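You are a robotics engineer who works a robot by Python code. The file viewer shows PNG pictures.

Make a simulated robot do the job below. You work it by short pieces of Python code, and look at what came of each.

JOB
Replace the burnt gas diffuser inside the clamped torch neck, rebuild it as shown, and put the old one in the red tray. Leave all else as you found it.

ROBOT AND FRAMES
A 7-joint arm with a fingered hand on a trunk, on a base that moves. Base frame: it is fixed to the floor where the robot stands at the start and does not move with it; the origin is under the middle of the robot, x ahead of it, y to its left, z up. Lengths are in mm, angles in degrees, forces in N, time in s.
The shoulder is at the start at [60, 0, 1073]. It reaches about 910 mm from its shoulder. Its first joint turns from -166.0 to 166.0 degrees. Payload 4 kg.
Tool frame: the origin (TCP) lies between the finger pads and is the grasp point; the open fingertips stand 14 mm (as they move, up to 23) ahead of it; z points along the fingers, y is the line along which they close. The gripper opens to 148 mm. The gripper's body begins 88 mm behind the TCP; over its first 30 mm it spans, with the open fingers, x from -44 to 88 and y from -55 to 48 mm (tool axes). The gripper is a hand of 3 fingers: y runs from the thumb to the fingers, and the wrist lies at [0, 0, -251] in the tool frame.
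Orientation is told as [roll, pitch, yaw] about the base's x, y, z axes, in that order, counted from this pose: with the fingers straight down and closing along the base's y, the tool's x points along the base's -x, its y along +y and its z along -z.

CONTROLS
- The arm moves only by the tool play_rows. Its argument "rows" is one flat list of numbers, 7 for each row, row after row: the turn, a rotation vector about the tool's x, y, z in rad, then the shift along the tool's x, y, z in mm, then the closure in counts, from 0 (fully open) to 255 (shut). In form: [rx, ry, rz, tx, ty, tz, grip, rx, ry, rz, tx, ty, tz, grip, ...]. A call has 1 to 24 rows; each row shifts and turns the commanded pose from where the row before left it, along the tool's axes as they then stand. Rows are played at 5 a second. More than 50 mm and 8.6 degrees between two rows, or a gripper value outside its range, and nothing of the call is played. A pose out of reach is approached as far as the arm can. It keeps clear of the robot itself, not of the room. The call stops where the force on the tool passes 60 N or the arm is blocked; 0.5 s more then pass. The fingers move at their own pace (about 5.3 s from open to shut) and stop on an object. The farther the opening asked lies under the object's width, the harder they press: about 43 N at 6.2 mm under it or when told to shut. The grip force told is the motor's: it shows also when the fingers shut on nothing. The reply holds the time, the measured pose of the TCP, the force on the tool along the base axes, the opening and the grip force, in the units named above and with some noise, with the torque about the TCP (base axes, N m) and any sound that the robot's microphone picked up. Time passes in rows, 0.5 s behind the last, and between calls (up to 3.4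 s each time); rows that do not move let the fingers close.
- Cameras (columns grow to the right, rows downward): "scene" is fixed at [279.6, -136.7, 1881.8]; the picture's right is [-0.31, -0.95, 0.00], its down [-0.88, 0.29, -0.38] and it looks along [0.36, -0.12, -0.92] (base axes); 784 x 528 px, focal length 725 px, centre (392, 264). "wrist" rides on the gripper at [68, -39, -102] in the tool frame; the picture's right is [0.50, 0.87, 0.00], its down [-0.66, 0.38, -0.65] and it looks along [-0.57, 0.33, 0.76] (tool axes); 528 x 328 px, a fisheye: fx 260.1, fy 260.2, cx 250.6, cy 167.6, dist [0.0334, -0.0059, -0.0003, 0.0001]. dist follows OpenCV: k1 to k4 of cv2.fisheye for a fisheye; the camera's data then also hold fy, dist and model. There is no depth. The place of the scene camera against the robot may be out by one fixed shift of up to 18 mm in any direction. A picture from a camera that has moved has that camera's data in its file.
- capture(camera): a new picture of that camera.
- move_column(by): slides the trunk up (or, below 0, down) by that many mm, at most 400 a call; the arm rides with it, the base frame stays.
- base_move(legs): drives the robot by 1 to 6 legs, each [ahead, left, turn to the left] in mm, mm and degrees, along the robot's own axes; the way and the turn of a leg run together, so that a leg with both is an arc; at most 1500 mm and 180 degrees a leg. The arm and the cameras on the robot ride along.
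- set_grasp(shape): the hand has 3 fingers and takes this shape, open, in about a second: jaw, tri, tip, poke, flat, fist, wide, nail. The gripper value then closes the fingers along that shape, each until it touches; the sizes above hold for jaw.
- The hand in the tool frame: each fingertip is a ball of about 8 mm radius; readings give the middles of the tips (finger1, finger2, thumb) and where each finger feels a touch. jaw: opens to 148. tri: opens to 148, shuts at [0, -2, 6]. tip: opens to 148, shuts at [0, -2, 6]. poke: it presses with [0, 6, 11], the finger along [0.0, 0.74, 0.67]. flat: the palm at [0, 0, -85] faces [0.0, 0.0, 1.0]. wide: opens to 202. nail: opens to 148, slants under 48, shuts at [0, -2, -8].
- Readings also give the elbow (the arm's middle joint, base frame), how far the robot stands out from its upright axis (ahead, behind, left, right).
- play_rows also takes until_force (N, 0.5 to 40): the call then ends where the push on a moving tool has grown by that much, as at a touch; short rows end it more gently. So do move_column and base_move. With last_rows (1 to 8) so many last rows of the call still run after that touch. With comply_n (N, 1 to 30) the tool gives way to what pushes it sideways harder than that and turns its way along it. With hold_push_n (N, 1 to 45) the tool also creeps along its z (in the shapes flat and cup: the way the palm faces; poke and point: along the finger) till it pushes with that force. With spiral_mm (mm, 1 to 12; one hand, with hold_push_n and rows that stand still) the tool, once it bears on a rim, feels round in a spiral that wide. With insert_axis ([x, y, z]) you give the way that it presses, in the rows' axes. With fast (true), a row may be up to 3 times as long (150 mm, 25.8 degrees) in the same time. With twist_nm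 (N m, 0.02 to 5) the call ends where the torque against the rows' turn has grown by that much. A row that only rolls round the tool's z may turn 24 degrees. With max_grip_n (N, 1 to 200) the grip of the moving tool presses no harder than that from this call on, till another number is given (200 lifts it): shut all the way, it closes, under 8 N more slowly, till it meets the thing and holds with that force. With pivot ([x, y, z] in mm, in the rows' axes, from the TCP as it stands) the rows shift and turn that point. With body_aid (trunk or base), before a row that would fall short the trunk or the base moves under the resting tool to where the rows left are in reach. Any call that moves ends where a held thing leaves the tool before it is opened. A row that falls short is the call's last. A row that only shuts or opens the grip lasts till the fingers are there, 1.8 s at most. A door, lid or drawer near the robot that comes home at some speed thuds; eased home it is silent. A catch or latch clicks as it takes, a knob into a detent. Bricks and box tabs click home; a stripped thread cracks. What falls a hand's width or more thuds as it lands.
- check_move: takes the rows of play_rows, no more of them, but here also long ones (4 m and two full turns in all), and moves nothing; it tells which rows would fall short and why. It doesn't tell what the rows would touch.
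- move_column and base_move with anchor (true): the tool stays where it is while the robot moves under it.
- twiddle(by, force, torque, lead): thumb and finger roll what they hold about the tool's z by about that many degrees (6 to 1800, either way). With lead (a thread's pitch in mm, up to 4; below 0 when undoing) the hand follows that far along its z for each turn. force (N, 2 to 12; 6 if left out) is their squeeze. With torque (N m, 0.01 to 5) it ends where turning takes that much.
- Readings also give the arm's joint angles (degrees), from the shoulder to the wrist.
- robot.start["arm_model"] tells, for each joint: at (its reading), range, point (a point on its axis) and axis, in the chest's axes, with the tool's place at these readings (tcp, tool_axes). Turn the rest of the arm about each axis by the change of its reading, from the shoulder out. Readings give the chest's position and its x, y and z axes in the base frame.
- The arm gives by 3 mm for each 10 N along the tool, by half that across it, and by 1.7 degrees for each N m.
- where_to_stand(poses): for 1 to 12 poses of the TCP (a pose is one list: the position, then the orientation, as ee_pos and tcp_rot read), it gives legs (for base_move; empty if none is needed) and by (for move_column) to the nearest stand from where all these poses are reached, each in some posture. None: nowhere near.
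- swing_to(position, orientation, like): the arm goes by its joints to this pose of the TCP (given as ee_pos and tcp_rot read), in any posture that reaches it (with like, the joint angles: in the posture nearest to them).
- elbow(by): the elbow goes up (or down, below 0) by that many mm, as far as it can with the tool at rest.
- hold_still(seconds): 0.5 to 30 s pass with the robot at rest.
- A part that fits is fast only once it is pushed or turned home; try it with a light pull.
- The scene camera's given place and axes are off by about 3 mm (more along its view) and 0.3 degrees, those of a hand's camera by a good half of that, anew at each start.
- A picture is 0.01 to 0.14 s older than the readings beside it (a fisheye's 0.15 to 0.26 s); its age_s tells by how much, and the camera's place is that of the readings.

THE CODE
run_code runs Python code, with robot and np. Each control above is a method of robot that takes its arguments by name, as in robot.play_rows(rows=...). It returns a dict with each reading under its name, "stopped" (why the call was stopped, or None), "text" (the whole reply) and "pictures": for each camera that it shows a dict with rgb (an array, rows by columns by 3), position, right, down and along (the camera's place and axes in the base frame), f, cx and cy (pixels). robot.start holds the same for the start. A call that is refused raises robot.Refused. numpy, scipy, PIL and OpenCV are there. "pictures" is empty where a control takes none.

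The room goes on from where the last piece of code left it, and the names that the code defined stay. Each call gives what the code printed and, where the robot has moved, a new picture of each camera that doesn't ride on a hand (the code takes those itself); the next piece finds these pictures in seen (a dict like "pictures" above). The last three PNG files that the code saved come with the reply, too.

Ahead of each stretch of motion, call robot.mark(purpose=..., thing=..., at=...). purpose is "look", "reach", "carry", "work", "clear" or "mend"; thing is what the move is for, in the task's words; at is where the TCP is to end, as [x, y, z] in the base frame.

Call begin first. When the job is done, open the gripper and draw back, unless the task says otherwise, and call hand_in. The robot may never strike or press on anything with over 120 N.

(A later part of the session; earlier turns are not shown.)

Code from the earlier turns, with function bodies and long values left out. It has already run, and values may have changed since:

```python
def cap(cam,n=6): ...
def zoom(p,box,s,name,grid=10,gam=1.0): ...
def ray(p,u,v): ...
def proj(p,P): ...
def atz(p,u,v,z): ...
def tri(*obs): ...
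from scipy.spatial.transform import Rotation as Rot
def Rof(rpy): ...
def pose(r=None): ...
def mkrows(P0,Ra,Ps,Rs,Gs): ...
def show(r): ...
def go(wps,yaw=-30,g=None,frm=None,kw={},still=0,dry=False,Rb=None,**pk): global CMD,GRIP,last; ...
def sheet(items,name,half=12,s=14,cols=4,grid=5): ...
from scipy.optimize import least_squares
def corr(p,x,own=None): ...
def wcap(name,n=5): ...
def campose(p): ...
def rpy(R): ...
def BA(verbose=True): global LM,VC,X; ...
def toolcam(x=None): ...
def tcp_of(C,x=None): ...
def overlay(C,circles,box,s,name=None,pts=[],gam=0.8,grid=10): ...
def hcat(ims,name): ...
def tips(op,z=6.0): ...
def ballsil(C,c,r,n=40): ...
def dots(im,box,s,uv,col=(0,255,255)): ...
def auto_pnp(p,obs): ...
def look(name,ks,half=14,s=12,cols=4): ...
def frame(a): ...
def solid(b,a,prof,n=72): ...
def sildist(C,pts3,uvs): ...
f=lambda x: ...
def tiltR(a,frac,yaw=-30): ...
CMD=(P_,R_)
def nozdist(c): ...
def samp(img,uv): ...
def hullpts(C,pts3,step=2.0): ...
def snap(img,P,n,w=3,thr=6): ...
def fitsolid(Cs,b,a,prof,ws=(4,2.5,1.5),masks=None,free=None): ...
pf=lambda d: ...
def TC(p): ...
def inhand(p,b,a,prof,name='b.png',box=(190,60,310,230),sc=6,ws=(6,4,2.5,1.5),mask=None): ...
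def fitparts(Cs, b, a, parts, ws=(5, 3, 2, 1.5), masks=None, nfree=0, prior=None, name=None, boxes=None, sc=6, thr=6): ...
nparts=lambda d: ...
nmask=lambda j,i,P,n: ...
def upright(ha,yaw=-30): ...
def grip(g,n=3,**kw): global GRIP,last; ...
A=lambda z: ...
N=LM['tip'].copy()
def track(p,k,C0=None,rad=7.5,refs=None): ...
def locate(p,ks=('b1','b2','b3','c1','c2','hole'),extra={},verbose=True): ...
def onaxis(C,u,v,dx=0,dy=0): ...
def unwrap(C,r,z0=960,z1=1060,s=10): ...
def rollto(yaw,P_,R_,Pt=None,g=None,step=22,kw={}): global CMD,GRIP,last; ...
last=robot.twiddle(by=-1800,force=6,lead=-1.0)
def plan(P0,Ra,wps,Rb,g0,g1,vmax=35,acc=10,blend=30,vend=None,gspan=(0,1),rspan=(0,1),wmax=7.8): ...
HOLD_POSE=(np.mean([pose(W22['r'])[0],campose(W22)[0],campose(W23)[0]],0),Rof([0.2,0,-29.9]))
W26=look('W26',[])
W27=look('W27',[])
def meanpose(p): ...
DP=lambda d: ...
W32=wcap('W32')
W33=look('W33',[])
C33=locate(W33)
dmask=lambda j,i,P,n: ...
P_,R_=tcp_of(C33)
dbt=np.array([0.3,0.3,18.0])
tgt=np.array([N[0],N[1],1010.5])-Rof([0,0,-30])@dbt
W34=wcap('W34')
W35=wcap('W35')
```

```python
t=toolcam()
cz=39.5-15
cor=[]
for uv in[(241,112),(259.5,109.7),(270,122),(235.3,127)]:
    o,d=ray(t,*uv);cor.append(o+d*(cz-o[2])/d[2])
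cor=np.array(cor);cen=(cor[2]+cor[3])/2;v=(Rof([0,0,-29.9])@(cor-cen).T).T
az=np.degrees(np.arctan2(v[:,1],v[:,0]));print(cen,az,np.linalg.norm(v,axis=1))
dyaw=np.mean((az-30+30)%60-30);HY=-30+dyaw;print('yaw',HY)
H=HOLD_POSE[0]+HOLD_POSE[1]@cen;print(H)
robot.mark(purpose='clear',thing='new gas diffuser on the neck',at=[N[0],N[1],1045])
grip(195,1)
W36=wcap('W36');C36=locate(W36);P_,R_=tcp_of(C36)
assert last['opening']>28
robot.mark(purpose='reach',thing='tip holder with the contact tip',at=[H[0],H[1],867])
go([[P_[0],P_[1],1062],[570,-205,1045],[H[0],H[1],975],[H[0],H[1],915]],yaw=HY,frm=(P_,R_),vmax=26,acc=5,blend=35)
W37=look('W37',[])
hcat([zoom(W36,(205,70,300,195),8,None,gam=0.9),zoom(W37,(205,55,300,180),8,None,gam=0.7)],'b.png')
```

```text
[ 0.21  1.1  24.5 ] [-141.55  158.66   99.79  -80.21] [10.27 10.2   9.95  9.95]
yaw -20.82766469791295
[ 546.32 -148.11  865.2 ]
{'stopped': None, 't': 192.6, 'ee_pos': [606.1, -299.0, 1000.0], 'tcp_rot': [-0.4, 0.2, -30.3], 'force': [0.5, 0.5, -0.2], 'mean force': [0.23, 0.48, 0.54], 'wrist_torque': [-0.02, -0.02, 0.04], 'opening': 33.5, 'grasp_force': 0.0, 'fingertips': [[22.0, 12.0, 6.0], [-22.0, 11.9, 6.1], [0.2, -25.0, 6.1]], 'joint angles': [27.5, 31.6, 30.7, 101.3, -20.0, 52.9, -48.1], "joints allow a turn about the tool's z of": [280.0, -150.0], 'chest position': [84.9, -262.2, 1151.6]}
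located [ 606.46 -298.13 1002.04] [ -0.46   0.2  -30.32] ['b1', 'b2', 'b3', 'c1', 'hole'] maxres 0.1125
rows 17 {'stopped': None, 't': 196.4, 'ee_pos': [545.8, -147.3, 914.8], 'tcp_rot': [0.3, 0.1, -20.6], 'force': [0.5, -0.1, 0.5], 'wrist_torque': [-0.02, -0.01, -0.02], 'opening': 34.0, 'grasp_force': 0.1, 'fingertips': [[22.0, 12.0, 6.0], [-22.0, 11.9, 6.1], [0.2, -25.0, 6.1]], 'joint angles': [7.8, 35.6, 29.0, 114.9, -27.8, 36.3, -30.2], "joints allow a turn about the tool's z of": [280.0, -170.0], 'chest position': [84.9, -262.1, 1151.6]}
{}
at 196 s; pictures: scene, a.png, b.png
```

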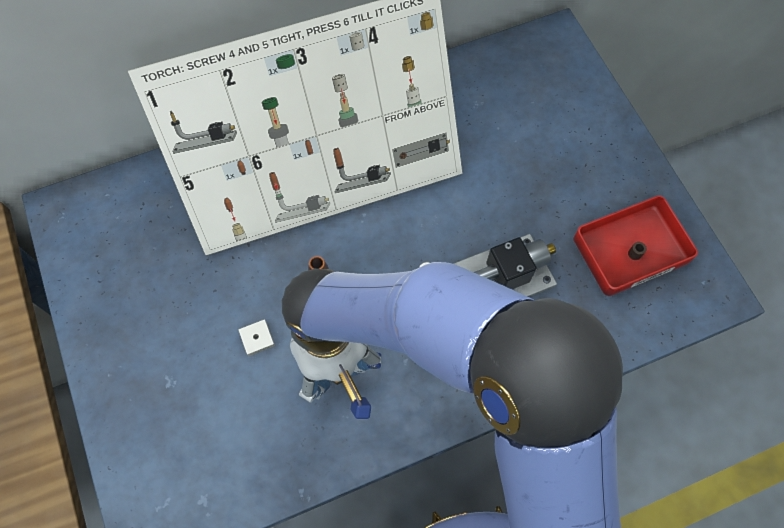

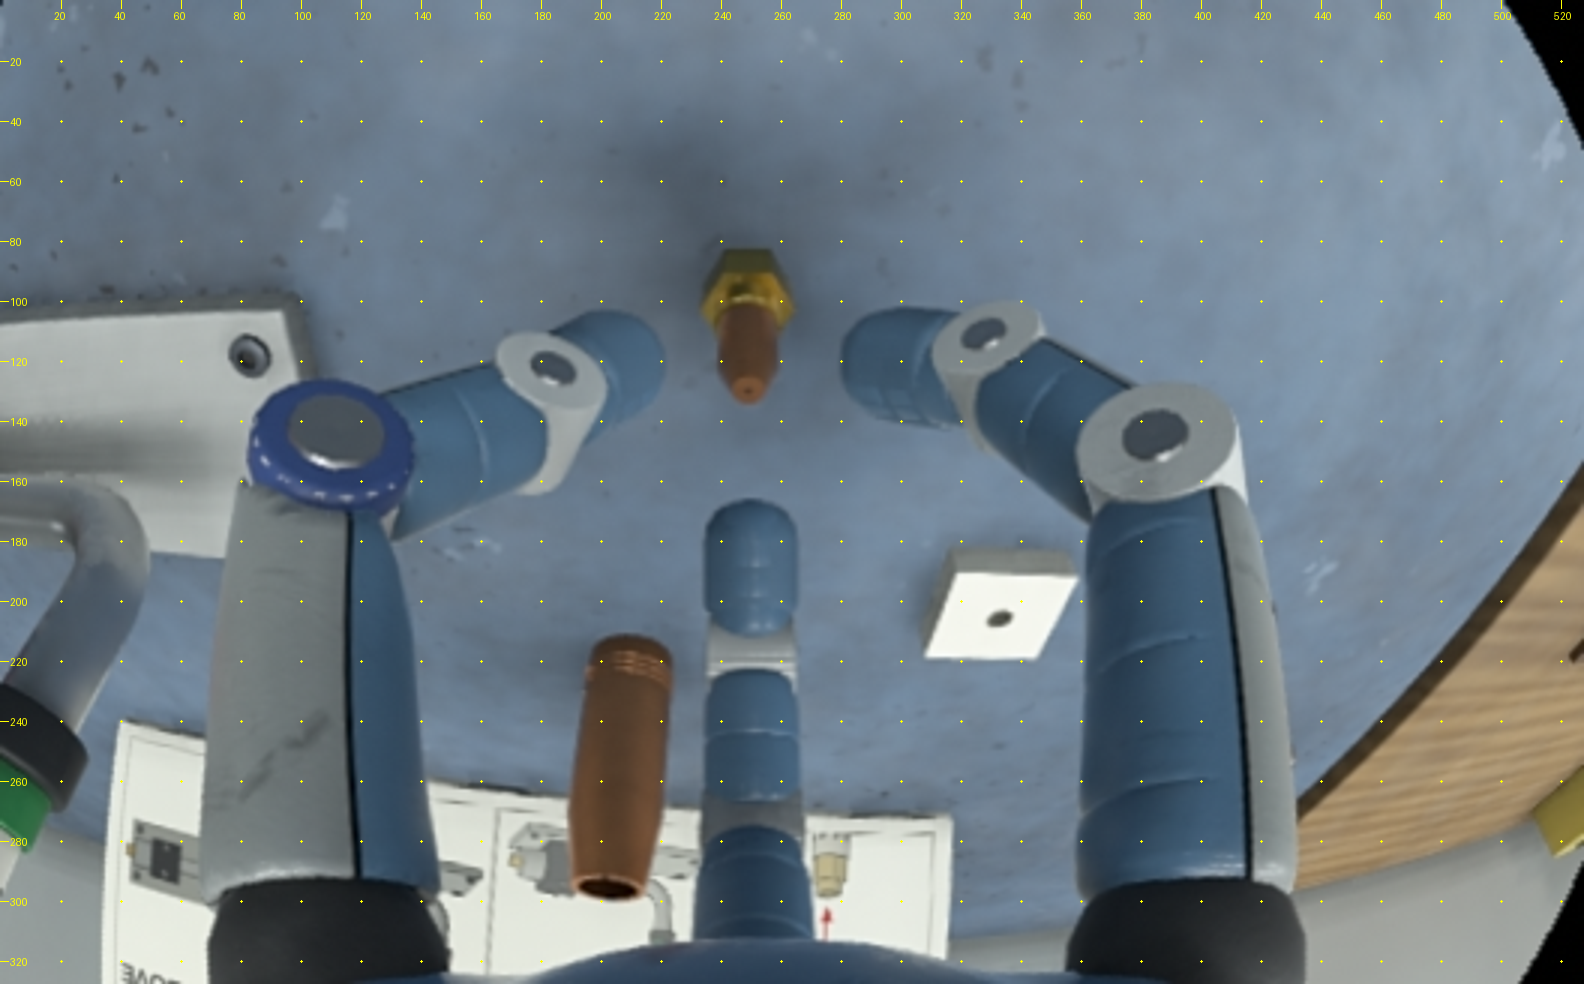

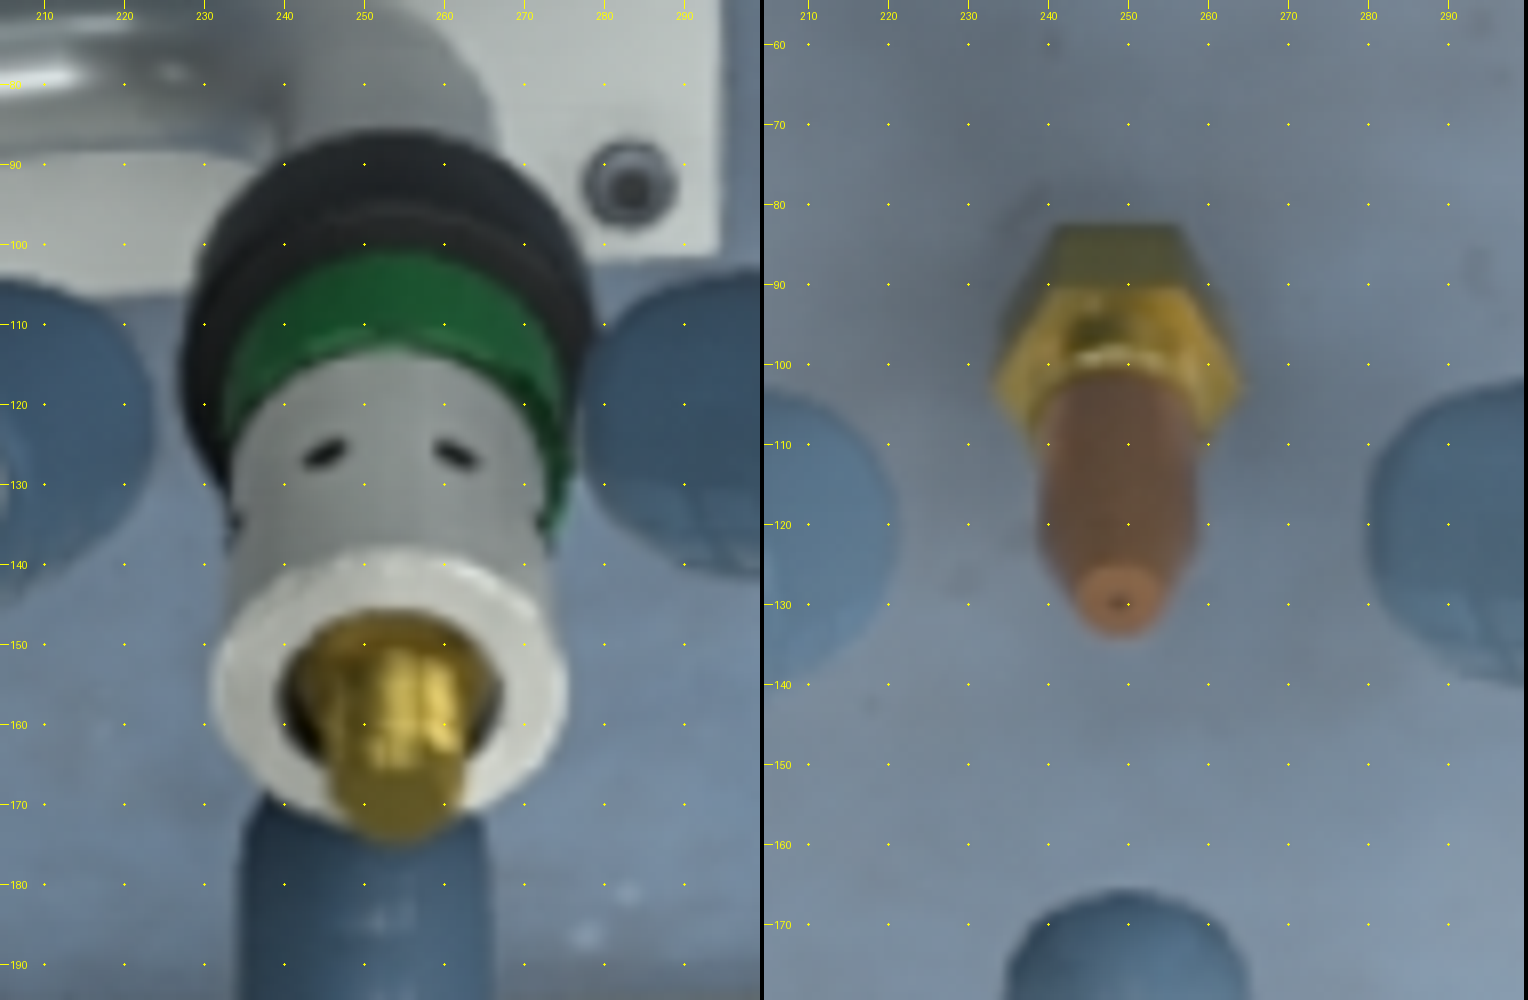

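```python
def fitunit(obs,b0,phi0=0,tilt_sig=0.005,prior=None,L=47.0,Hh=15.2,Rc=10.0):
    # hex corners k counted from the camera side; obs: ('tip',uv) or (('b'|'t',k),uv)
    t=toolcam();e=np.array([np.cos(np.radians(-30)),np.sin(np.radians(-30)),0])
    def pts(x):
        Rr=Rot.from_rotvec([x[3],x[4],0]).as_matrix();out=[]
        for k,uv in obs:
            if k=='tip':q=np.array([0,0,-L])
            else:
                a=np.radians(-30+k[1]+x[5]);q=np.array([Rc*np.cos(a),Rc*np.sin(a),-Hh if k[0]=='t' else 0])
            out.append(x[:3]+Rr@q)
        return np.array(out)
    f=lambda x:np.r_[((proj(t,pts(x))-np.array([o[1] for o in obs]))/0.3).ravel(),x[3:5]/tilt_sig,prior(x) if prior else []]
    s=least_squares(f,np.r_[b0,0,0,phi0]);a=Rot.from_rotvec([s.x[3],s.x[4],0]).apply([0,0,-1])
    print('unit bottom',s.x[:3],'axis',np.round(a,3).tolist(),'phi',round(s.x[5],1),'res',np.abs(s.fun).max().round(1));return s.x[:3],a
fitunit([('tip',(253.5,161.1)),(('b',-30),(242,101)),(('b',30),(259,98.7)),(('t',-30),(241,112)),(('t',30),(259.5,109.7)),(('t',90),(270.3,122)),(('t',-90),(235,127))],[0,0,40])
ub,ua=fitunit([('tip',(248.8,129.7)),(('b',-30),(241,82.4)),(('b',30),(256.3,82.4)),(('t',-30),(240.5,90.4)),(('t',30),(257,90.4)),(('t',90),(264.5,102.5)),(('t',-90),(233,102.5))],[0,0,65])
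C37=locate(W37,extra={});print(meanpose(W37)[0])
```

```text
unit bottom [ 0.71  0.89 38.41] axis [0.003, -0.002, -1.0] phi -8.9 res 2.4
unit bottom [-0.07 -1.34 64.53] axis [0.004, 0.0, -1.0] phi -0.0 res 2.5
located [ 545.66 -148.66  916.36] [  0.27   0.2  -20.47] ['hole'] maxres 0.0525
[ 545.32 -147.7   915.34]
at 196 s; pictures: none, as the robot has not moved
```

```python
P_,R_=meanpose(W37)
H=P_+R_@(ub+[-0.3,0.2,0.4]);print(H)
go(H-Rof([0,0,HY])@np.array([0.2,0.3,17.0]),yaw=HY,frm=(P_,R_),g=208,vmax=10,acc=3)
W38=wcap('W38')
zoom(W38,(205,95,300,210),8,'b.png',gam=0.7)
```

```text
[ 545.19 -148.53  850.4 ]
rows 8 {'stopped': None, 't': 198.4, 'ee_pos': [545.9, -148.3, 867.5], 'tcp_rot': [0.3, -0.2, -20.6], 'force': [-0.4, 0.4, -0.6], 'wrist_torque': [-0.03, 0.03, 0.03], 'opening': 26.9, 'grasp_force': 0.0, 'fingertips': [[18.4, 10.4, 5.5], [-18.2, 11.1, 5.8], [0.5, -20.8, 6.0]], 'joint angles': [3.5, 41.4, 23.8, 115.1, -32.3, 29.7, -26.3], "joints allow a turn about the tool's z of": [280.0, -170.0], 'chest position': [84.9, -262.2, 1151.6]}
at 198 s; pictures: scene, b.png
```

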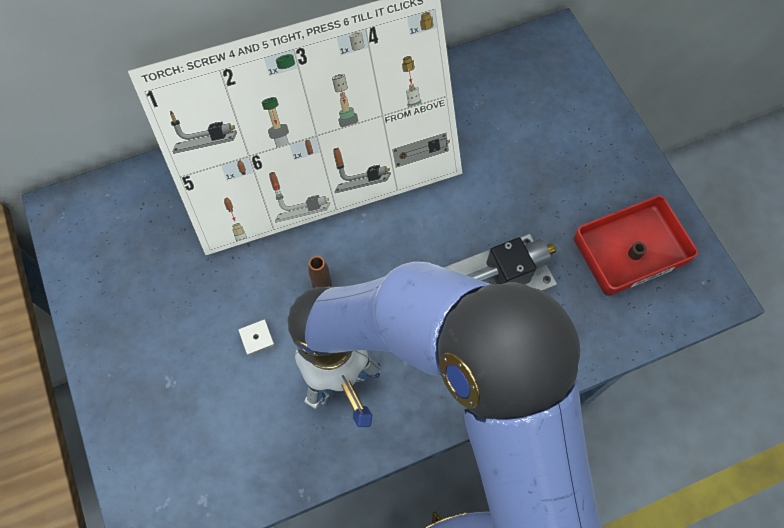

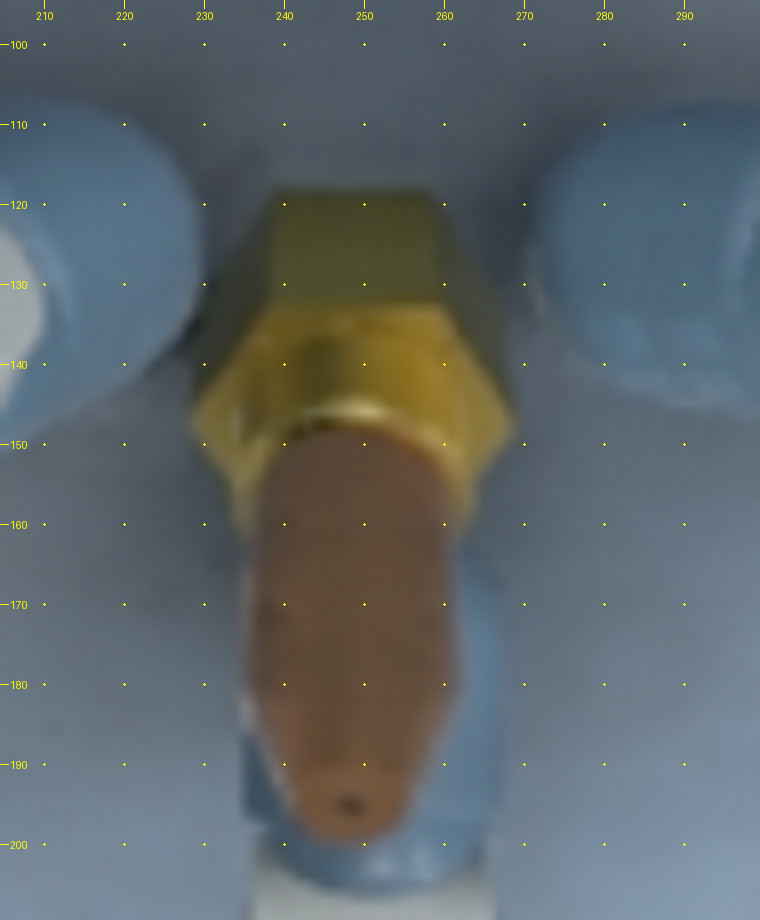

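```python
ub,ua=fitunit([('tip',(248.3,195.1)),(('b',-30),(238.7,118)),(('b',30),(258.3,118)),(('t',-30),(238.2,132.6)),(('t',30),(259.5,132.6)),(('t',90),(269.3,147.5)),(('t',-90),(228,147.5))],[0,0,17])
off=ub-[0.5,0.2,0];off[2]=0
assert np.linalg.norm(off)<2.2 and 14.5<ub[2]<19
go(CMD[0]+CMD[1]@off,yaw=HY,g=255,gspan=(0,0.01),still=4,kw=dict(max_grip_n=7))
W39=wcap('W39')
assert len(last.get('touch',[]))==3 and all(x is not None for x in last['touch']) and np.linalg.norm(np.mean(last['fingertips'],0)[:2])<2.5
robot.mark(purpose='carry',thing='tip holder with the contact tip, onto the stud',at=[N[0],N[1],1028])
P_,R_=meanpose(W39)
go([[P_[0],P_[1],975],[570,-215,1056],[N[0]-3,N[1]+8,1060],[N[0],N[1],1041]],yaw=HY,frm=(P_,R_),vmax=24,acc=4,blend=45)
W40=look('W40',[]);C40=locate(W40)
hcat([zoom(W39,(205,95,300,210),8,None,gam=0.7),zoom(W40,(205,60,300,210),8,None,gam=0.7)],'b.png')
```

```text
unit bottom [-0.41 -1.04 16.72] axis [0.007, -0.003, -1.0] phi 0.2 res 2.7
rows 5 {'stopped': None, 't': 199.7, 'ee_pos': [545.3, -149.7, 866.5], 'tcp_rot': [0.3, -0.2, -20.6], 'force': [-0.9, -0.1, -0.6], 'mean force': [-0.17, -0.07, 0.42], 'wrist_torque': [0.02, 0.0, 0.0], 'opening': 14.2, 'grasp_force': 7.1, 'fingertips': [[12.8, 6.7, 5.6], [-12.8, 6.8, 6.1], [0.6, -14.9, 4.8]], 'touch': [[7.7, 4.2, 6.0], [-7.5, 4.0, 5.6], [-0.3, -8.0, 6.5]], 'joint angles': [3.7, 41.4, 23.7, 115.0, -32.3, 29.7, -26.4], "joints allow a turn about the tool's z of": [280.0, -170.0], 'chest position': [85.0, -262.1, 1151.6]}
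rows 19 {'stopped': None, 't': 204.0, 'ee_pos': [606.0, -298.3, 1041.5], 'tcp_rot': [-0.1, 0.2, -21.1], 'force': [0.0, 0.5, -0.6], 'wrist_torque': [-0.03, -0.04, -0.02], 'opening': 14.3, 'grasp_force': 7.3, 'fingertips': [[12.8, 6.7, 5.6], [-12.8, 6.8, 6.1], [-0.2, -16.2, 5.9]], 'touch': [[7.9, 4.2, 5.9], [-7.4, 4.1, 6.3], [-0.4, -8.4, 6.1]], 'joint angles': [30.1, 28.4, 34.1, 99.1, -18.4, 58.2, -58.5], "joints allow a turn about the tool's z of": [290.0, -150.0], 'chest position': [85.3, -259.8, 1151.8]}
{}
located [ 606.12 -298.03 1042.31] [ -0.17   0.11 -21.12] ['b1', 'b3', 'c1', 'c2', 'hole'] maxres 0.1525
at 204 s; pictures: scene, a.png, b.png
```

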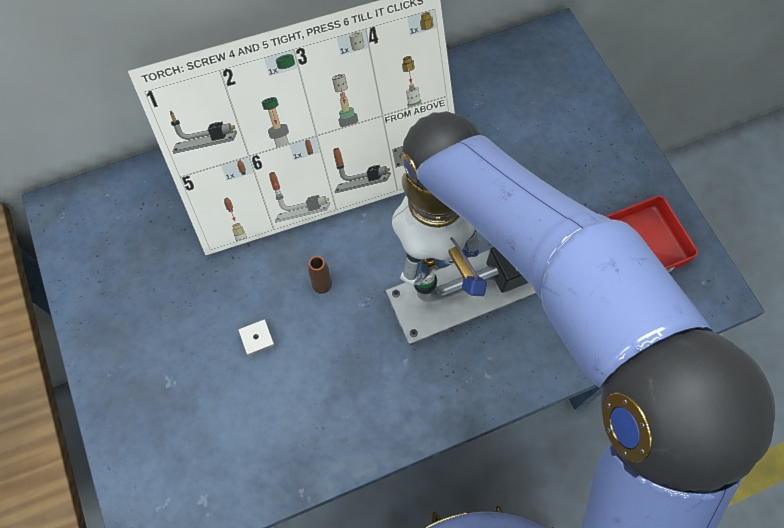

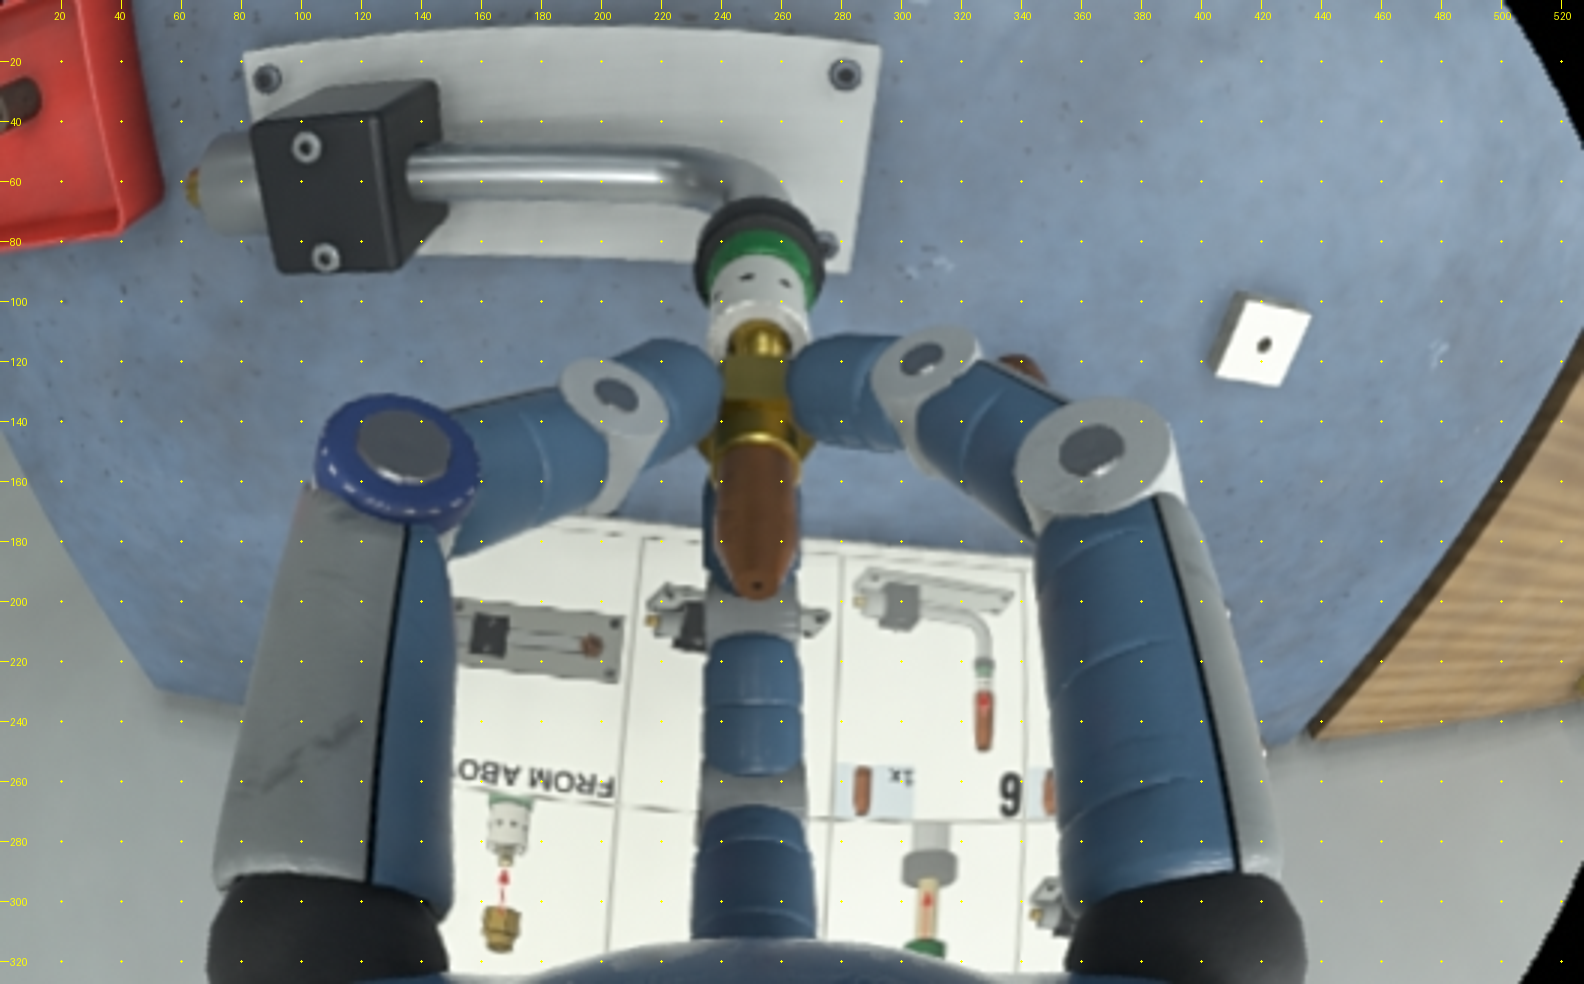

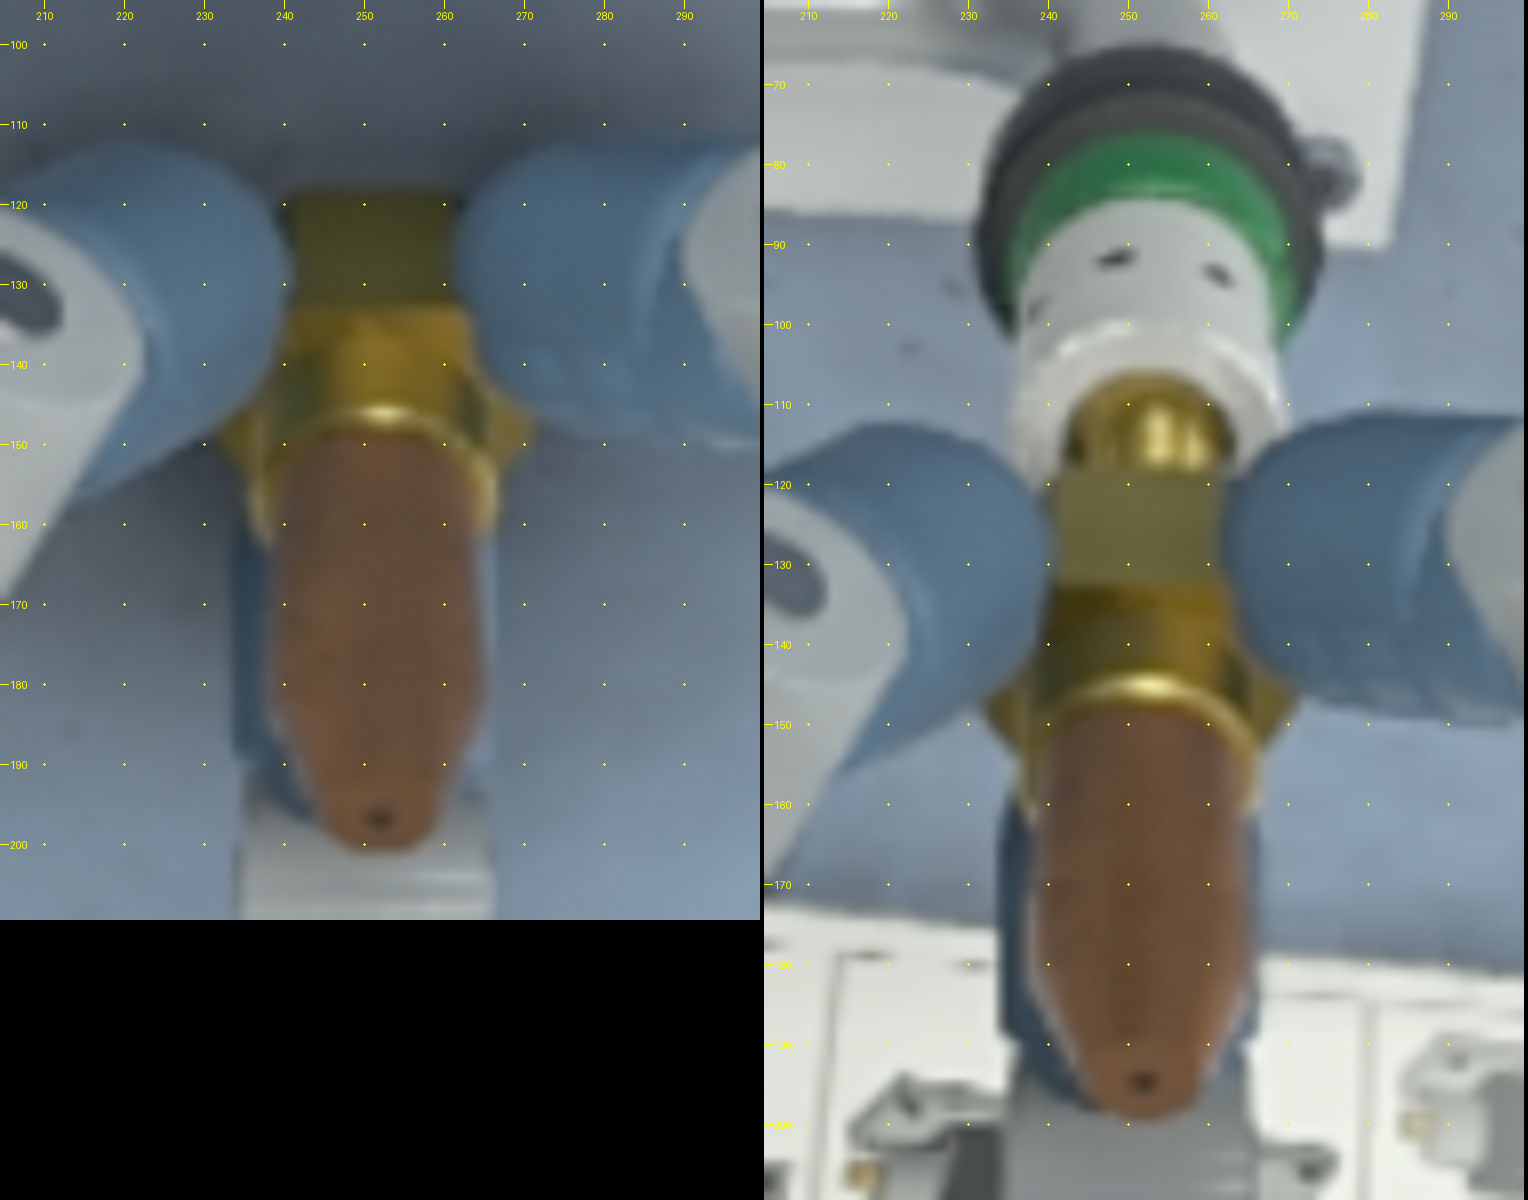

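```python
ub,ua=fitunit([('tip',(252,194.7)),(('b',-30),(241.7,118.3)),(('b',30),(261.3,118.5)),(('t',-30),(241,132.5)),(('t',30),(262.3,132.8)),(('t',90),(272.2,148)),(('t',-90),(231.3,147.5))],[0,0,17],tilt_sig=0.05,prior=lambda x:[(x[2]-16.6)/0.3])
P_,R_=tcp_of(C40)
print(proj(C40,[N[0],N[1],1006.7]),proj(C40,[N[0],N[1],965]))
tgt=np.array([N[0],N[1],1008.0])-Rof([0,0,HY])@ub;print(tgt)
go([tgt+[0,0,13],tgt],yaw=HY,frm=(P_,R_),vmax=2,acc=2,blend=3,rspan=(0,0.3),kw=dict(until_force=3.0))
W41=wcap('W41');C41=locate(W41)
zoom(W41,(205,70,300,210),8,'b.png',gam=0.7)
```

```text
unit bottom [ 0.1   0.38 16.4 ] axis [0.025, -0.015, -1.0] phi 0.3 res 2.1
[252.81 115.06] [252.33  87.55]
[ 606.31 -297.1  1024.4 ]
rows 10 {'stopped': "stopped in row 10: the force on the tool changed by as much as was asked; the commanded pose now lies on the row's line, as far along as the tool got", 't': 206.7, 'ee_pos': [606.9, -297.0, 1026.5], 'tcp_rot': [-0.2, 0.1, -21.1], 'force': [-0.5, 0.3, 0.5], 'wrist_torque': [0.04, -0.02, -0.01], 'opening': 14.4, 'grasp_force': 7.1, 'fingertips': [[12.8, 6.7, 5.6], [-12.8, 6.8, 6.1], [0.0, -15.5, 4.4]], 'touch': [[7.9, 3.9, 6.2], [-7.4, 3.6, 5.9], [-0.7, -9.9, 4.6]], 'joint angles': [29.4, 29.7, 33.4, 100.0, -19.3, 56.2, -57.7], "joints allow a turn about the tool's z of": [290.0, -150.0], 'chest position': [85.3, -259.8, 1151.8], 'stopped in row 10': "the force on the tool changed by as much as was asked; the commanded pose now lies on the row's line, as far along as the tool got"}
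located [ 606.93 -296.72 1027.57] [ -0.17   0.07 -21.11] ['b1', 'b3', 'c1', 'c2', 'hole'] maxres 0.0675
at 207 s; pictures: scene, b.png
```

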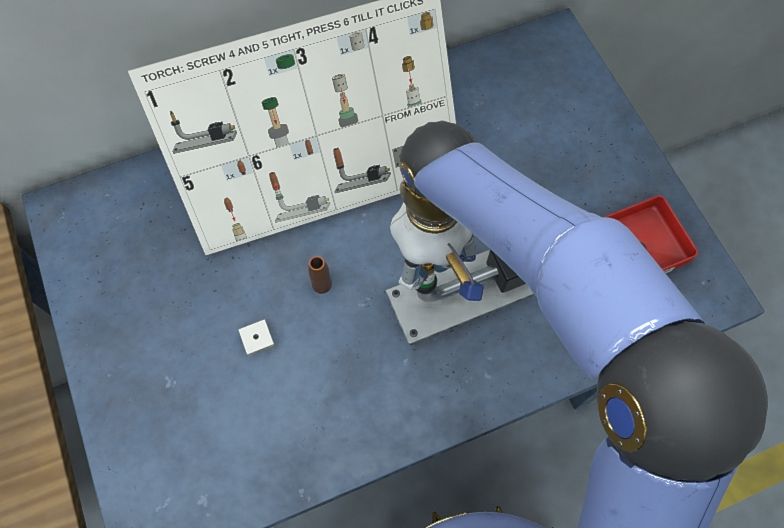

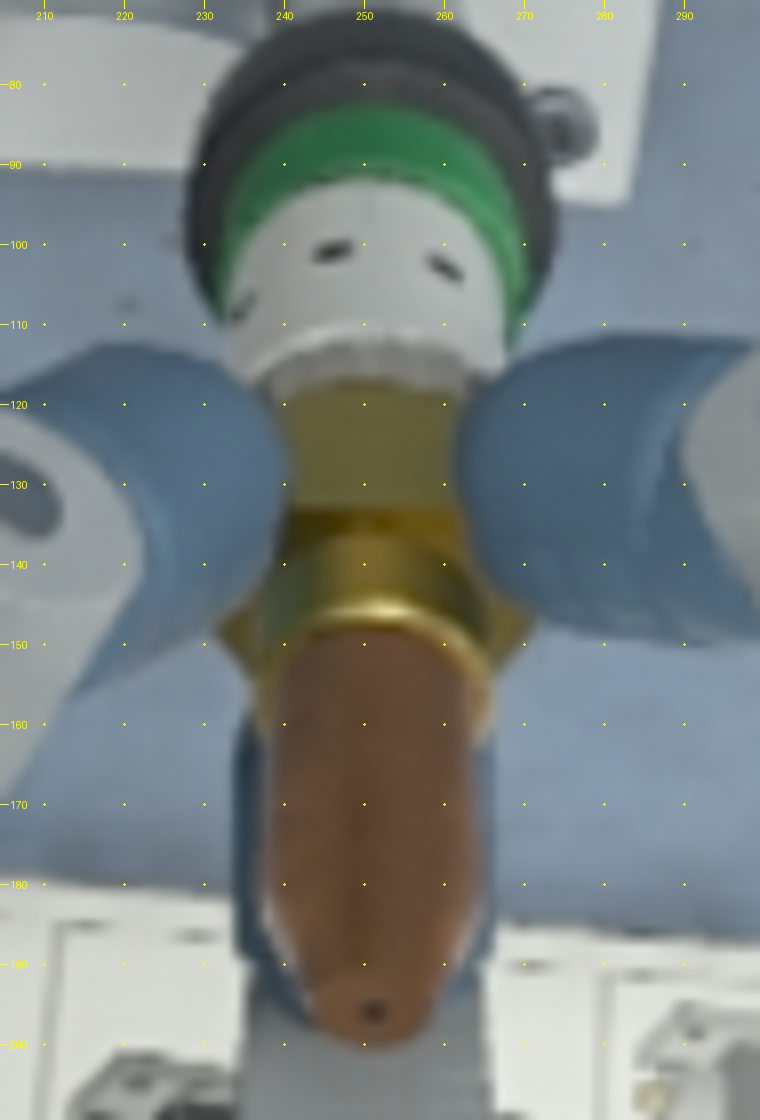

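```python
robot.mark(purpose='work',thing='tip holder (screw it on tight)',at=[N[0],N[1],1023])
last=robot.twiddle(by=720,force=7,lead=1.0,torque=0.1);print(last['text'])
W42=wcap('W42');C42=locate(W42)
hcat([zoom(W41,(205,70,300,210),7,None,gam=0.7),zoom(W42,(205,70,300,210),7,None,gam=0.7)],'b.png')
```

```text
t: 240.3
ee_pos: [606.0, -296.4, 1023.2]
tcp_rot: [0.1, -0.5, 158.2]
force: [-1.0, 0.2, 0.2]
mean force: [-0.19, -0.17, -0.53]
wrist_torque: [0.01, -0.01, 0.06]
opening: 22.5
grasp_force: 0.2
shape: tip
fingertips: [[15.4, 9.5, 6.3], [-15.9, 10.4, 6.5], [1.0, -18.6, 5.6]]
joint angles: [-17.0, 28.9, -27.4, 99.9, 15.6, 55.5, 95.0]
elbow: [330.7, -222.6, 1431.4]
trunk travel left (down, up): [-587.0, 3.0]
robot x, y, heading: [84.5, -263.3, -0.5]
stands out: [630.0, 332.0, 330.0, 313.0]
chest position: [85.3, -259.8, 1151.9]
chest axes: [[1.0, -0.0046, -0.0001], [0.0046, 1.0, -0.0001], [0.0001, 0.0001, 1.0]]
fingers rolled: 720.0
strokes: 5
located [ 607.16 -295.19 1024.99] [  0.18  -0.46 158.12] ['b1', 'b2', 'hole'] maxres 0.47
at 240 s; pictures: scene, b.png
```

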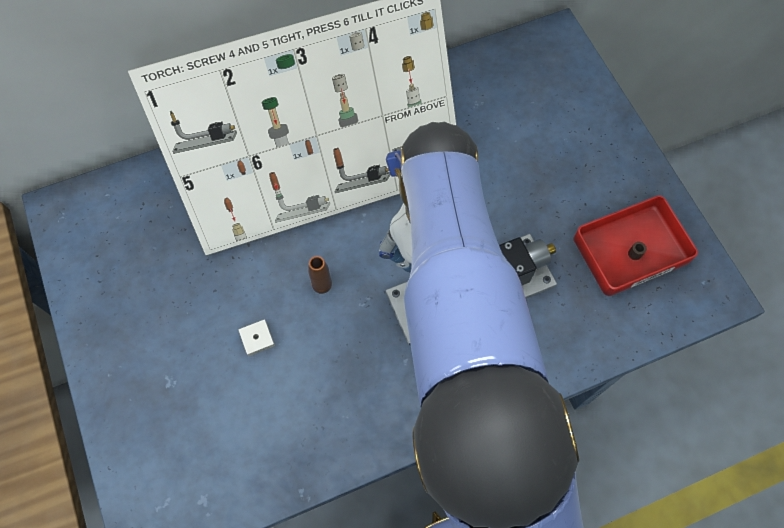

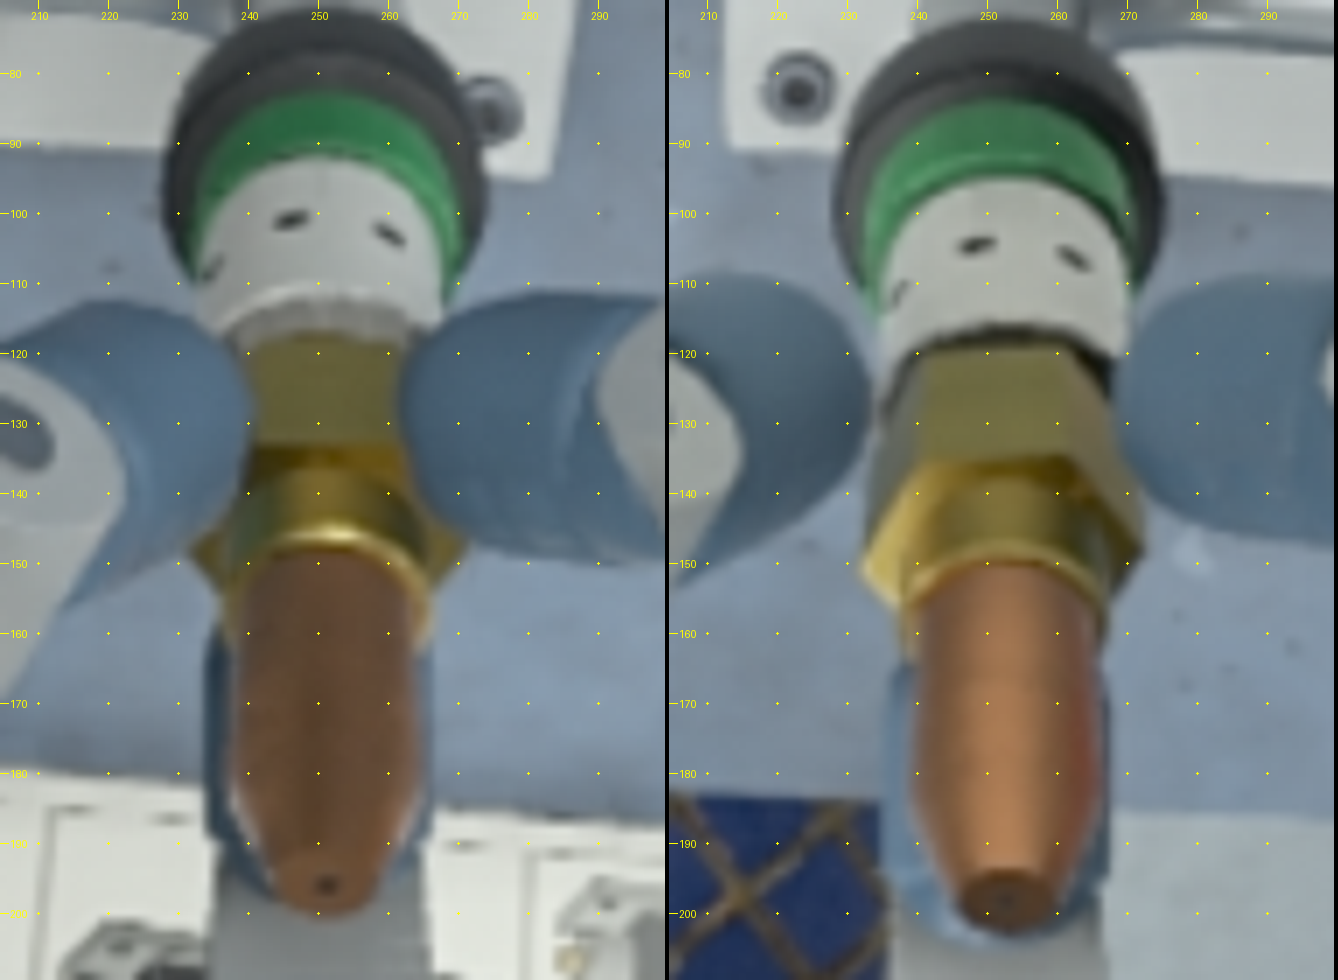

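```python
P_,R_=meanpose(W42)
GRIP=210
rollto(343,P_,R_,P_,g=210)
W43=wcap('W43');C43=locate(W43)
assert np.linalg.norm((tcp_of(C43)[0]-N)[:2])<2
last=robot.twiddle(by=1260,force=8,lead=1.0,torque=0.12);print(last['text'])
W44=wcap('W44');C44=locate(W44)
hcat([zoom(W43,(205,70,300,210),7,None,gam=0.7),zoom(W44,(205,70,300,210),7,None,gam=0.7)],'b.png')
```

```text
{'stopped': None, 't': 242.6, 'ee_pos': [607.1, -295.7, 1023.8], 'tcp_rot': [0.0, -0.2, -16.5], 'force': [0.3, -1.4, -0.3], 'wrist_torque': [0.01, 0.02, 0.01], 'opening': 26.5, 'grasp_force': 0.1, 'fingertips': [[17.9, 10.5, 6.0], [-18.3, 11.0, 5.7], [0.1, -21.0, 6.7]], 'joint angles': [13.9, 26.6, 12.7, 100.6, -7.1, 53.3, -71.9], "joints allow a turn about the tool's z of": [300.0, -140.0], 'chest position': [85.3, -259.7, 1151.9]}
located [ 606.04 -296.43 1023.54] [  0.19  -0.17 -18.56] ['b1', 'b3', 'c1', 'c2', 'hole'] maxres 0.32
t: 285.5
ee_pos: [607.4, -295.3, 1019.6]
tcp_rot: [-0.8, 0.3, 100.5]
force: [0.9, -0.8, -0.5]
mean force: [0.04, -0.2, -0.13]
wrist_torque: [0.03, 0.0, 0.01]
opening: 22.2
grasp_force: 0.0
shape: tip
fingertips: [[16.7, 9.4, 6.1], [-17.0, 9.5, 6.2], [0.4, -17.8, 6.4]]
joint angles: [-32.5, 35.0, -49.1, 101.4, 31.0, 57.2, 140.7]
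elbow: [341.2, -172.0, 1412.6]
trunk travel left (down, up): [-587.0, 3.0]
robot x, y, heading: [84.5, -263.3, -0.5]
stands out: [595.0, 332.0, 330.0, 313.0]
chest position: [85.3, -259.7, 1151.8]
chest axes: [[1.0, -0.0046, -0.0001], [0.0046, 1.0, -0.0001], [0.0001, 0.0001, 1.0]]
fingers rolled: 792.0
strokes: 6
stopped: the twist at the wrist rose to the torque asked for
located [ 607.27 -295.74 1019.42] [ -0.84   0.34 100.47] ['b2'] maxres 0.0425
at 286 s; pictures: scene, b.png
```

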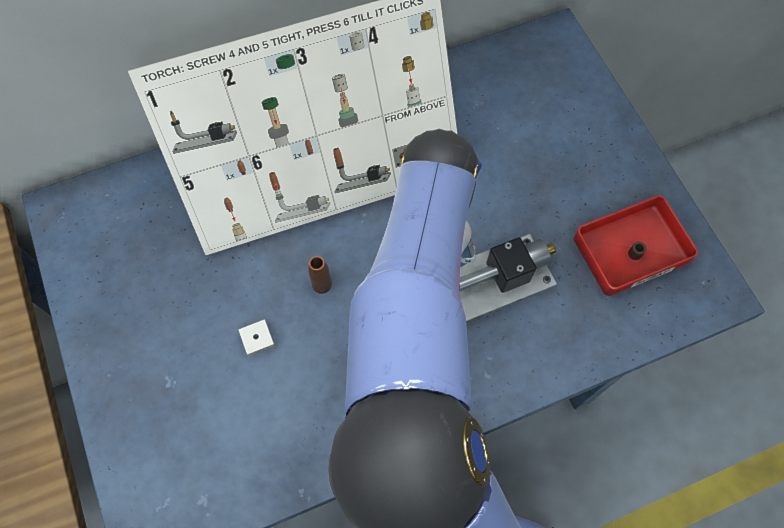

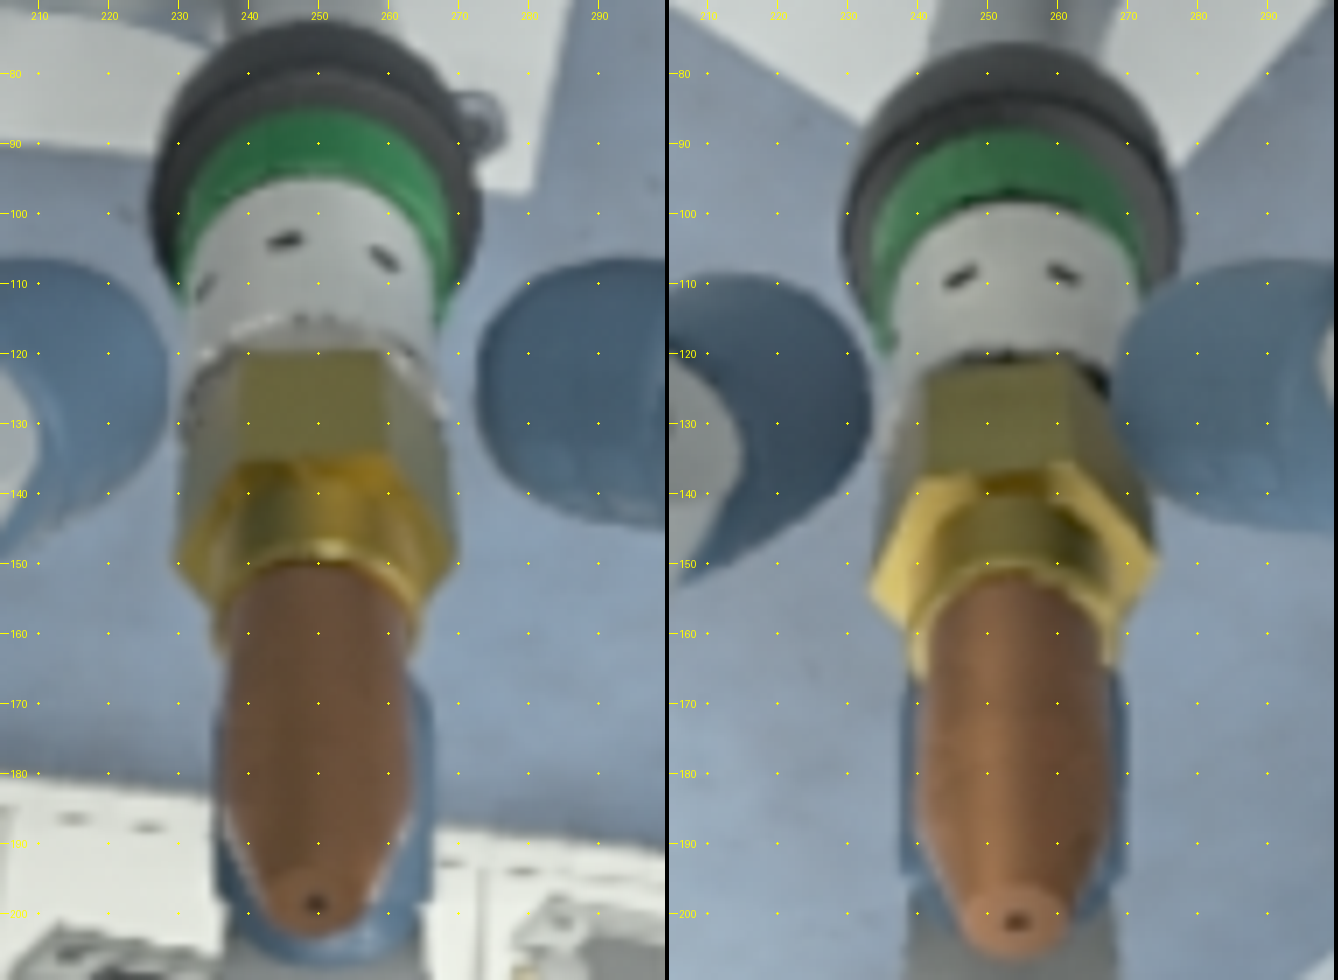

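```python
ub,ua=fitunit([('tip',(254.1,201.2)),(('t',-30),(240.8,137.7)),(('t',30),(262.3,135.5)),(('t',90),(275,149.5)),(('t',-90),(233,153.7)),(('b',-30),(241.3,122.8)),(('b',30),(261,120.8))],[0,0,15])
P_,R_=meanpose(W44)
tg=P_+R_@(ub+ua*8-[0.3,0.2,0]);tg[2]=P_[2]+0.5;print(P_,tg)
rollto(347,P_,R_,tg,g=210)
W45=wcap('W45');C45=locate(W45)
zoom(W45,(205,70,300,215),7,'b.png',gam=0.7);print(proj(C45,N))
```

```text
unit bottom [ 0.62  1.26 13.63] axis [0.007, -0.007, -1.0] phi -7.4 res 3.6
[ 607.08 -295.71 1019.47] [ 606.24 -296.27 1019.97]
{'stopped': None, 't': 288.6, 'ee_pos': [606.6, -296.8, 1018.2], 'tcp_rot': [-0.1, 0.1, -13.0], 'force': [0.0, -0.9, 0.1], 'wrist_torque': [-0.01, 0.01, 0.0], 'opening': 26.2, 'grasp_force': 0.0, 'fingertips': [[17.5, 10.8, 6.7], [-17.4, 11.0, 6.5], [0.4, -20.7, 6.0]], 'joint angles': [9.6, 26.8, 7.1, 100.7, -4.0, 52.8, -78.1], "joints allow a turn about the tool's z of": [300.0, -140.0], 'chest position': [85.3, -259.7, 1151.9]}
located [ 606.15 -296.38 1019.26] [ -0.01   0.06 -12.94] ['b1', 'b3', 'c1', 'c2', 'hole'] maxres 0.0975
[250.21 203.31]
at 289 s; pictures: scene, b.png
```

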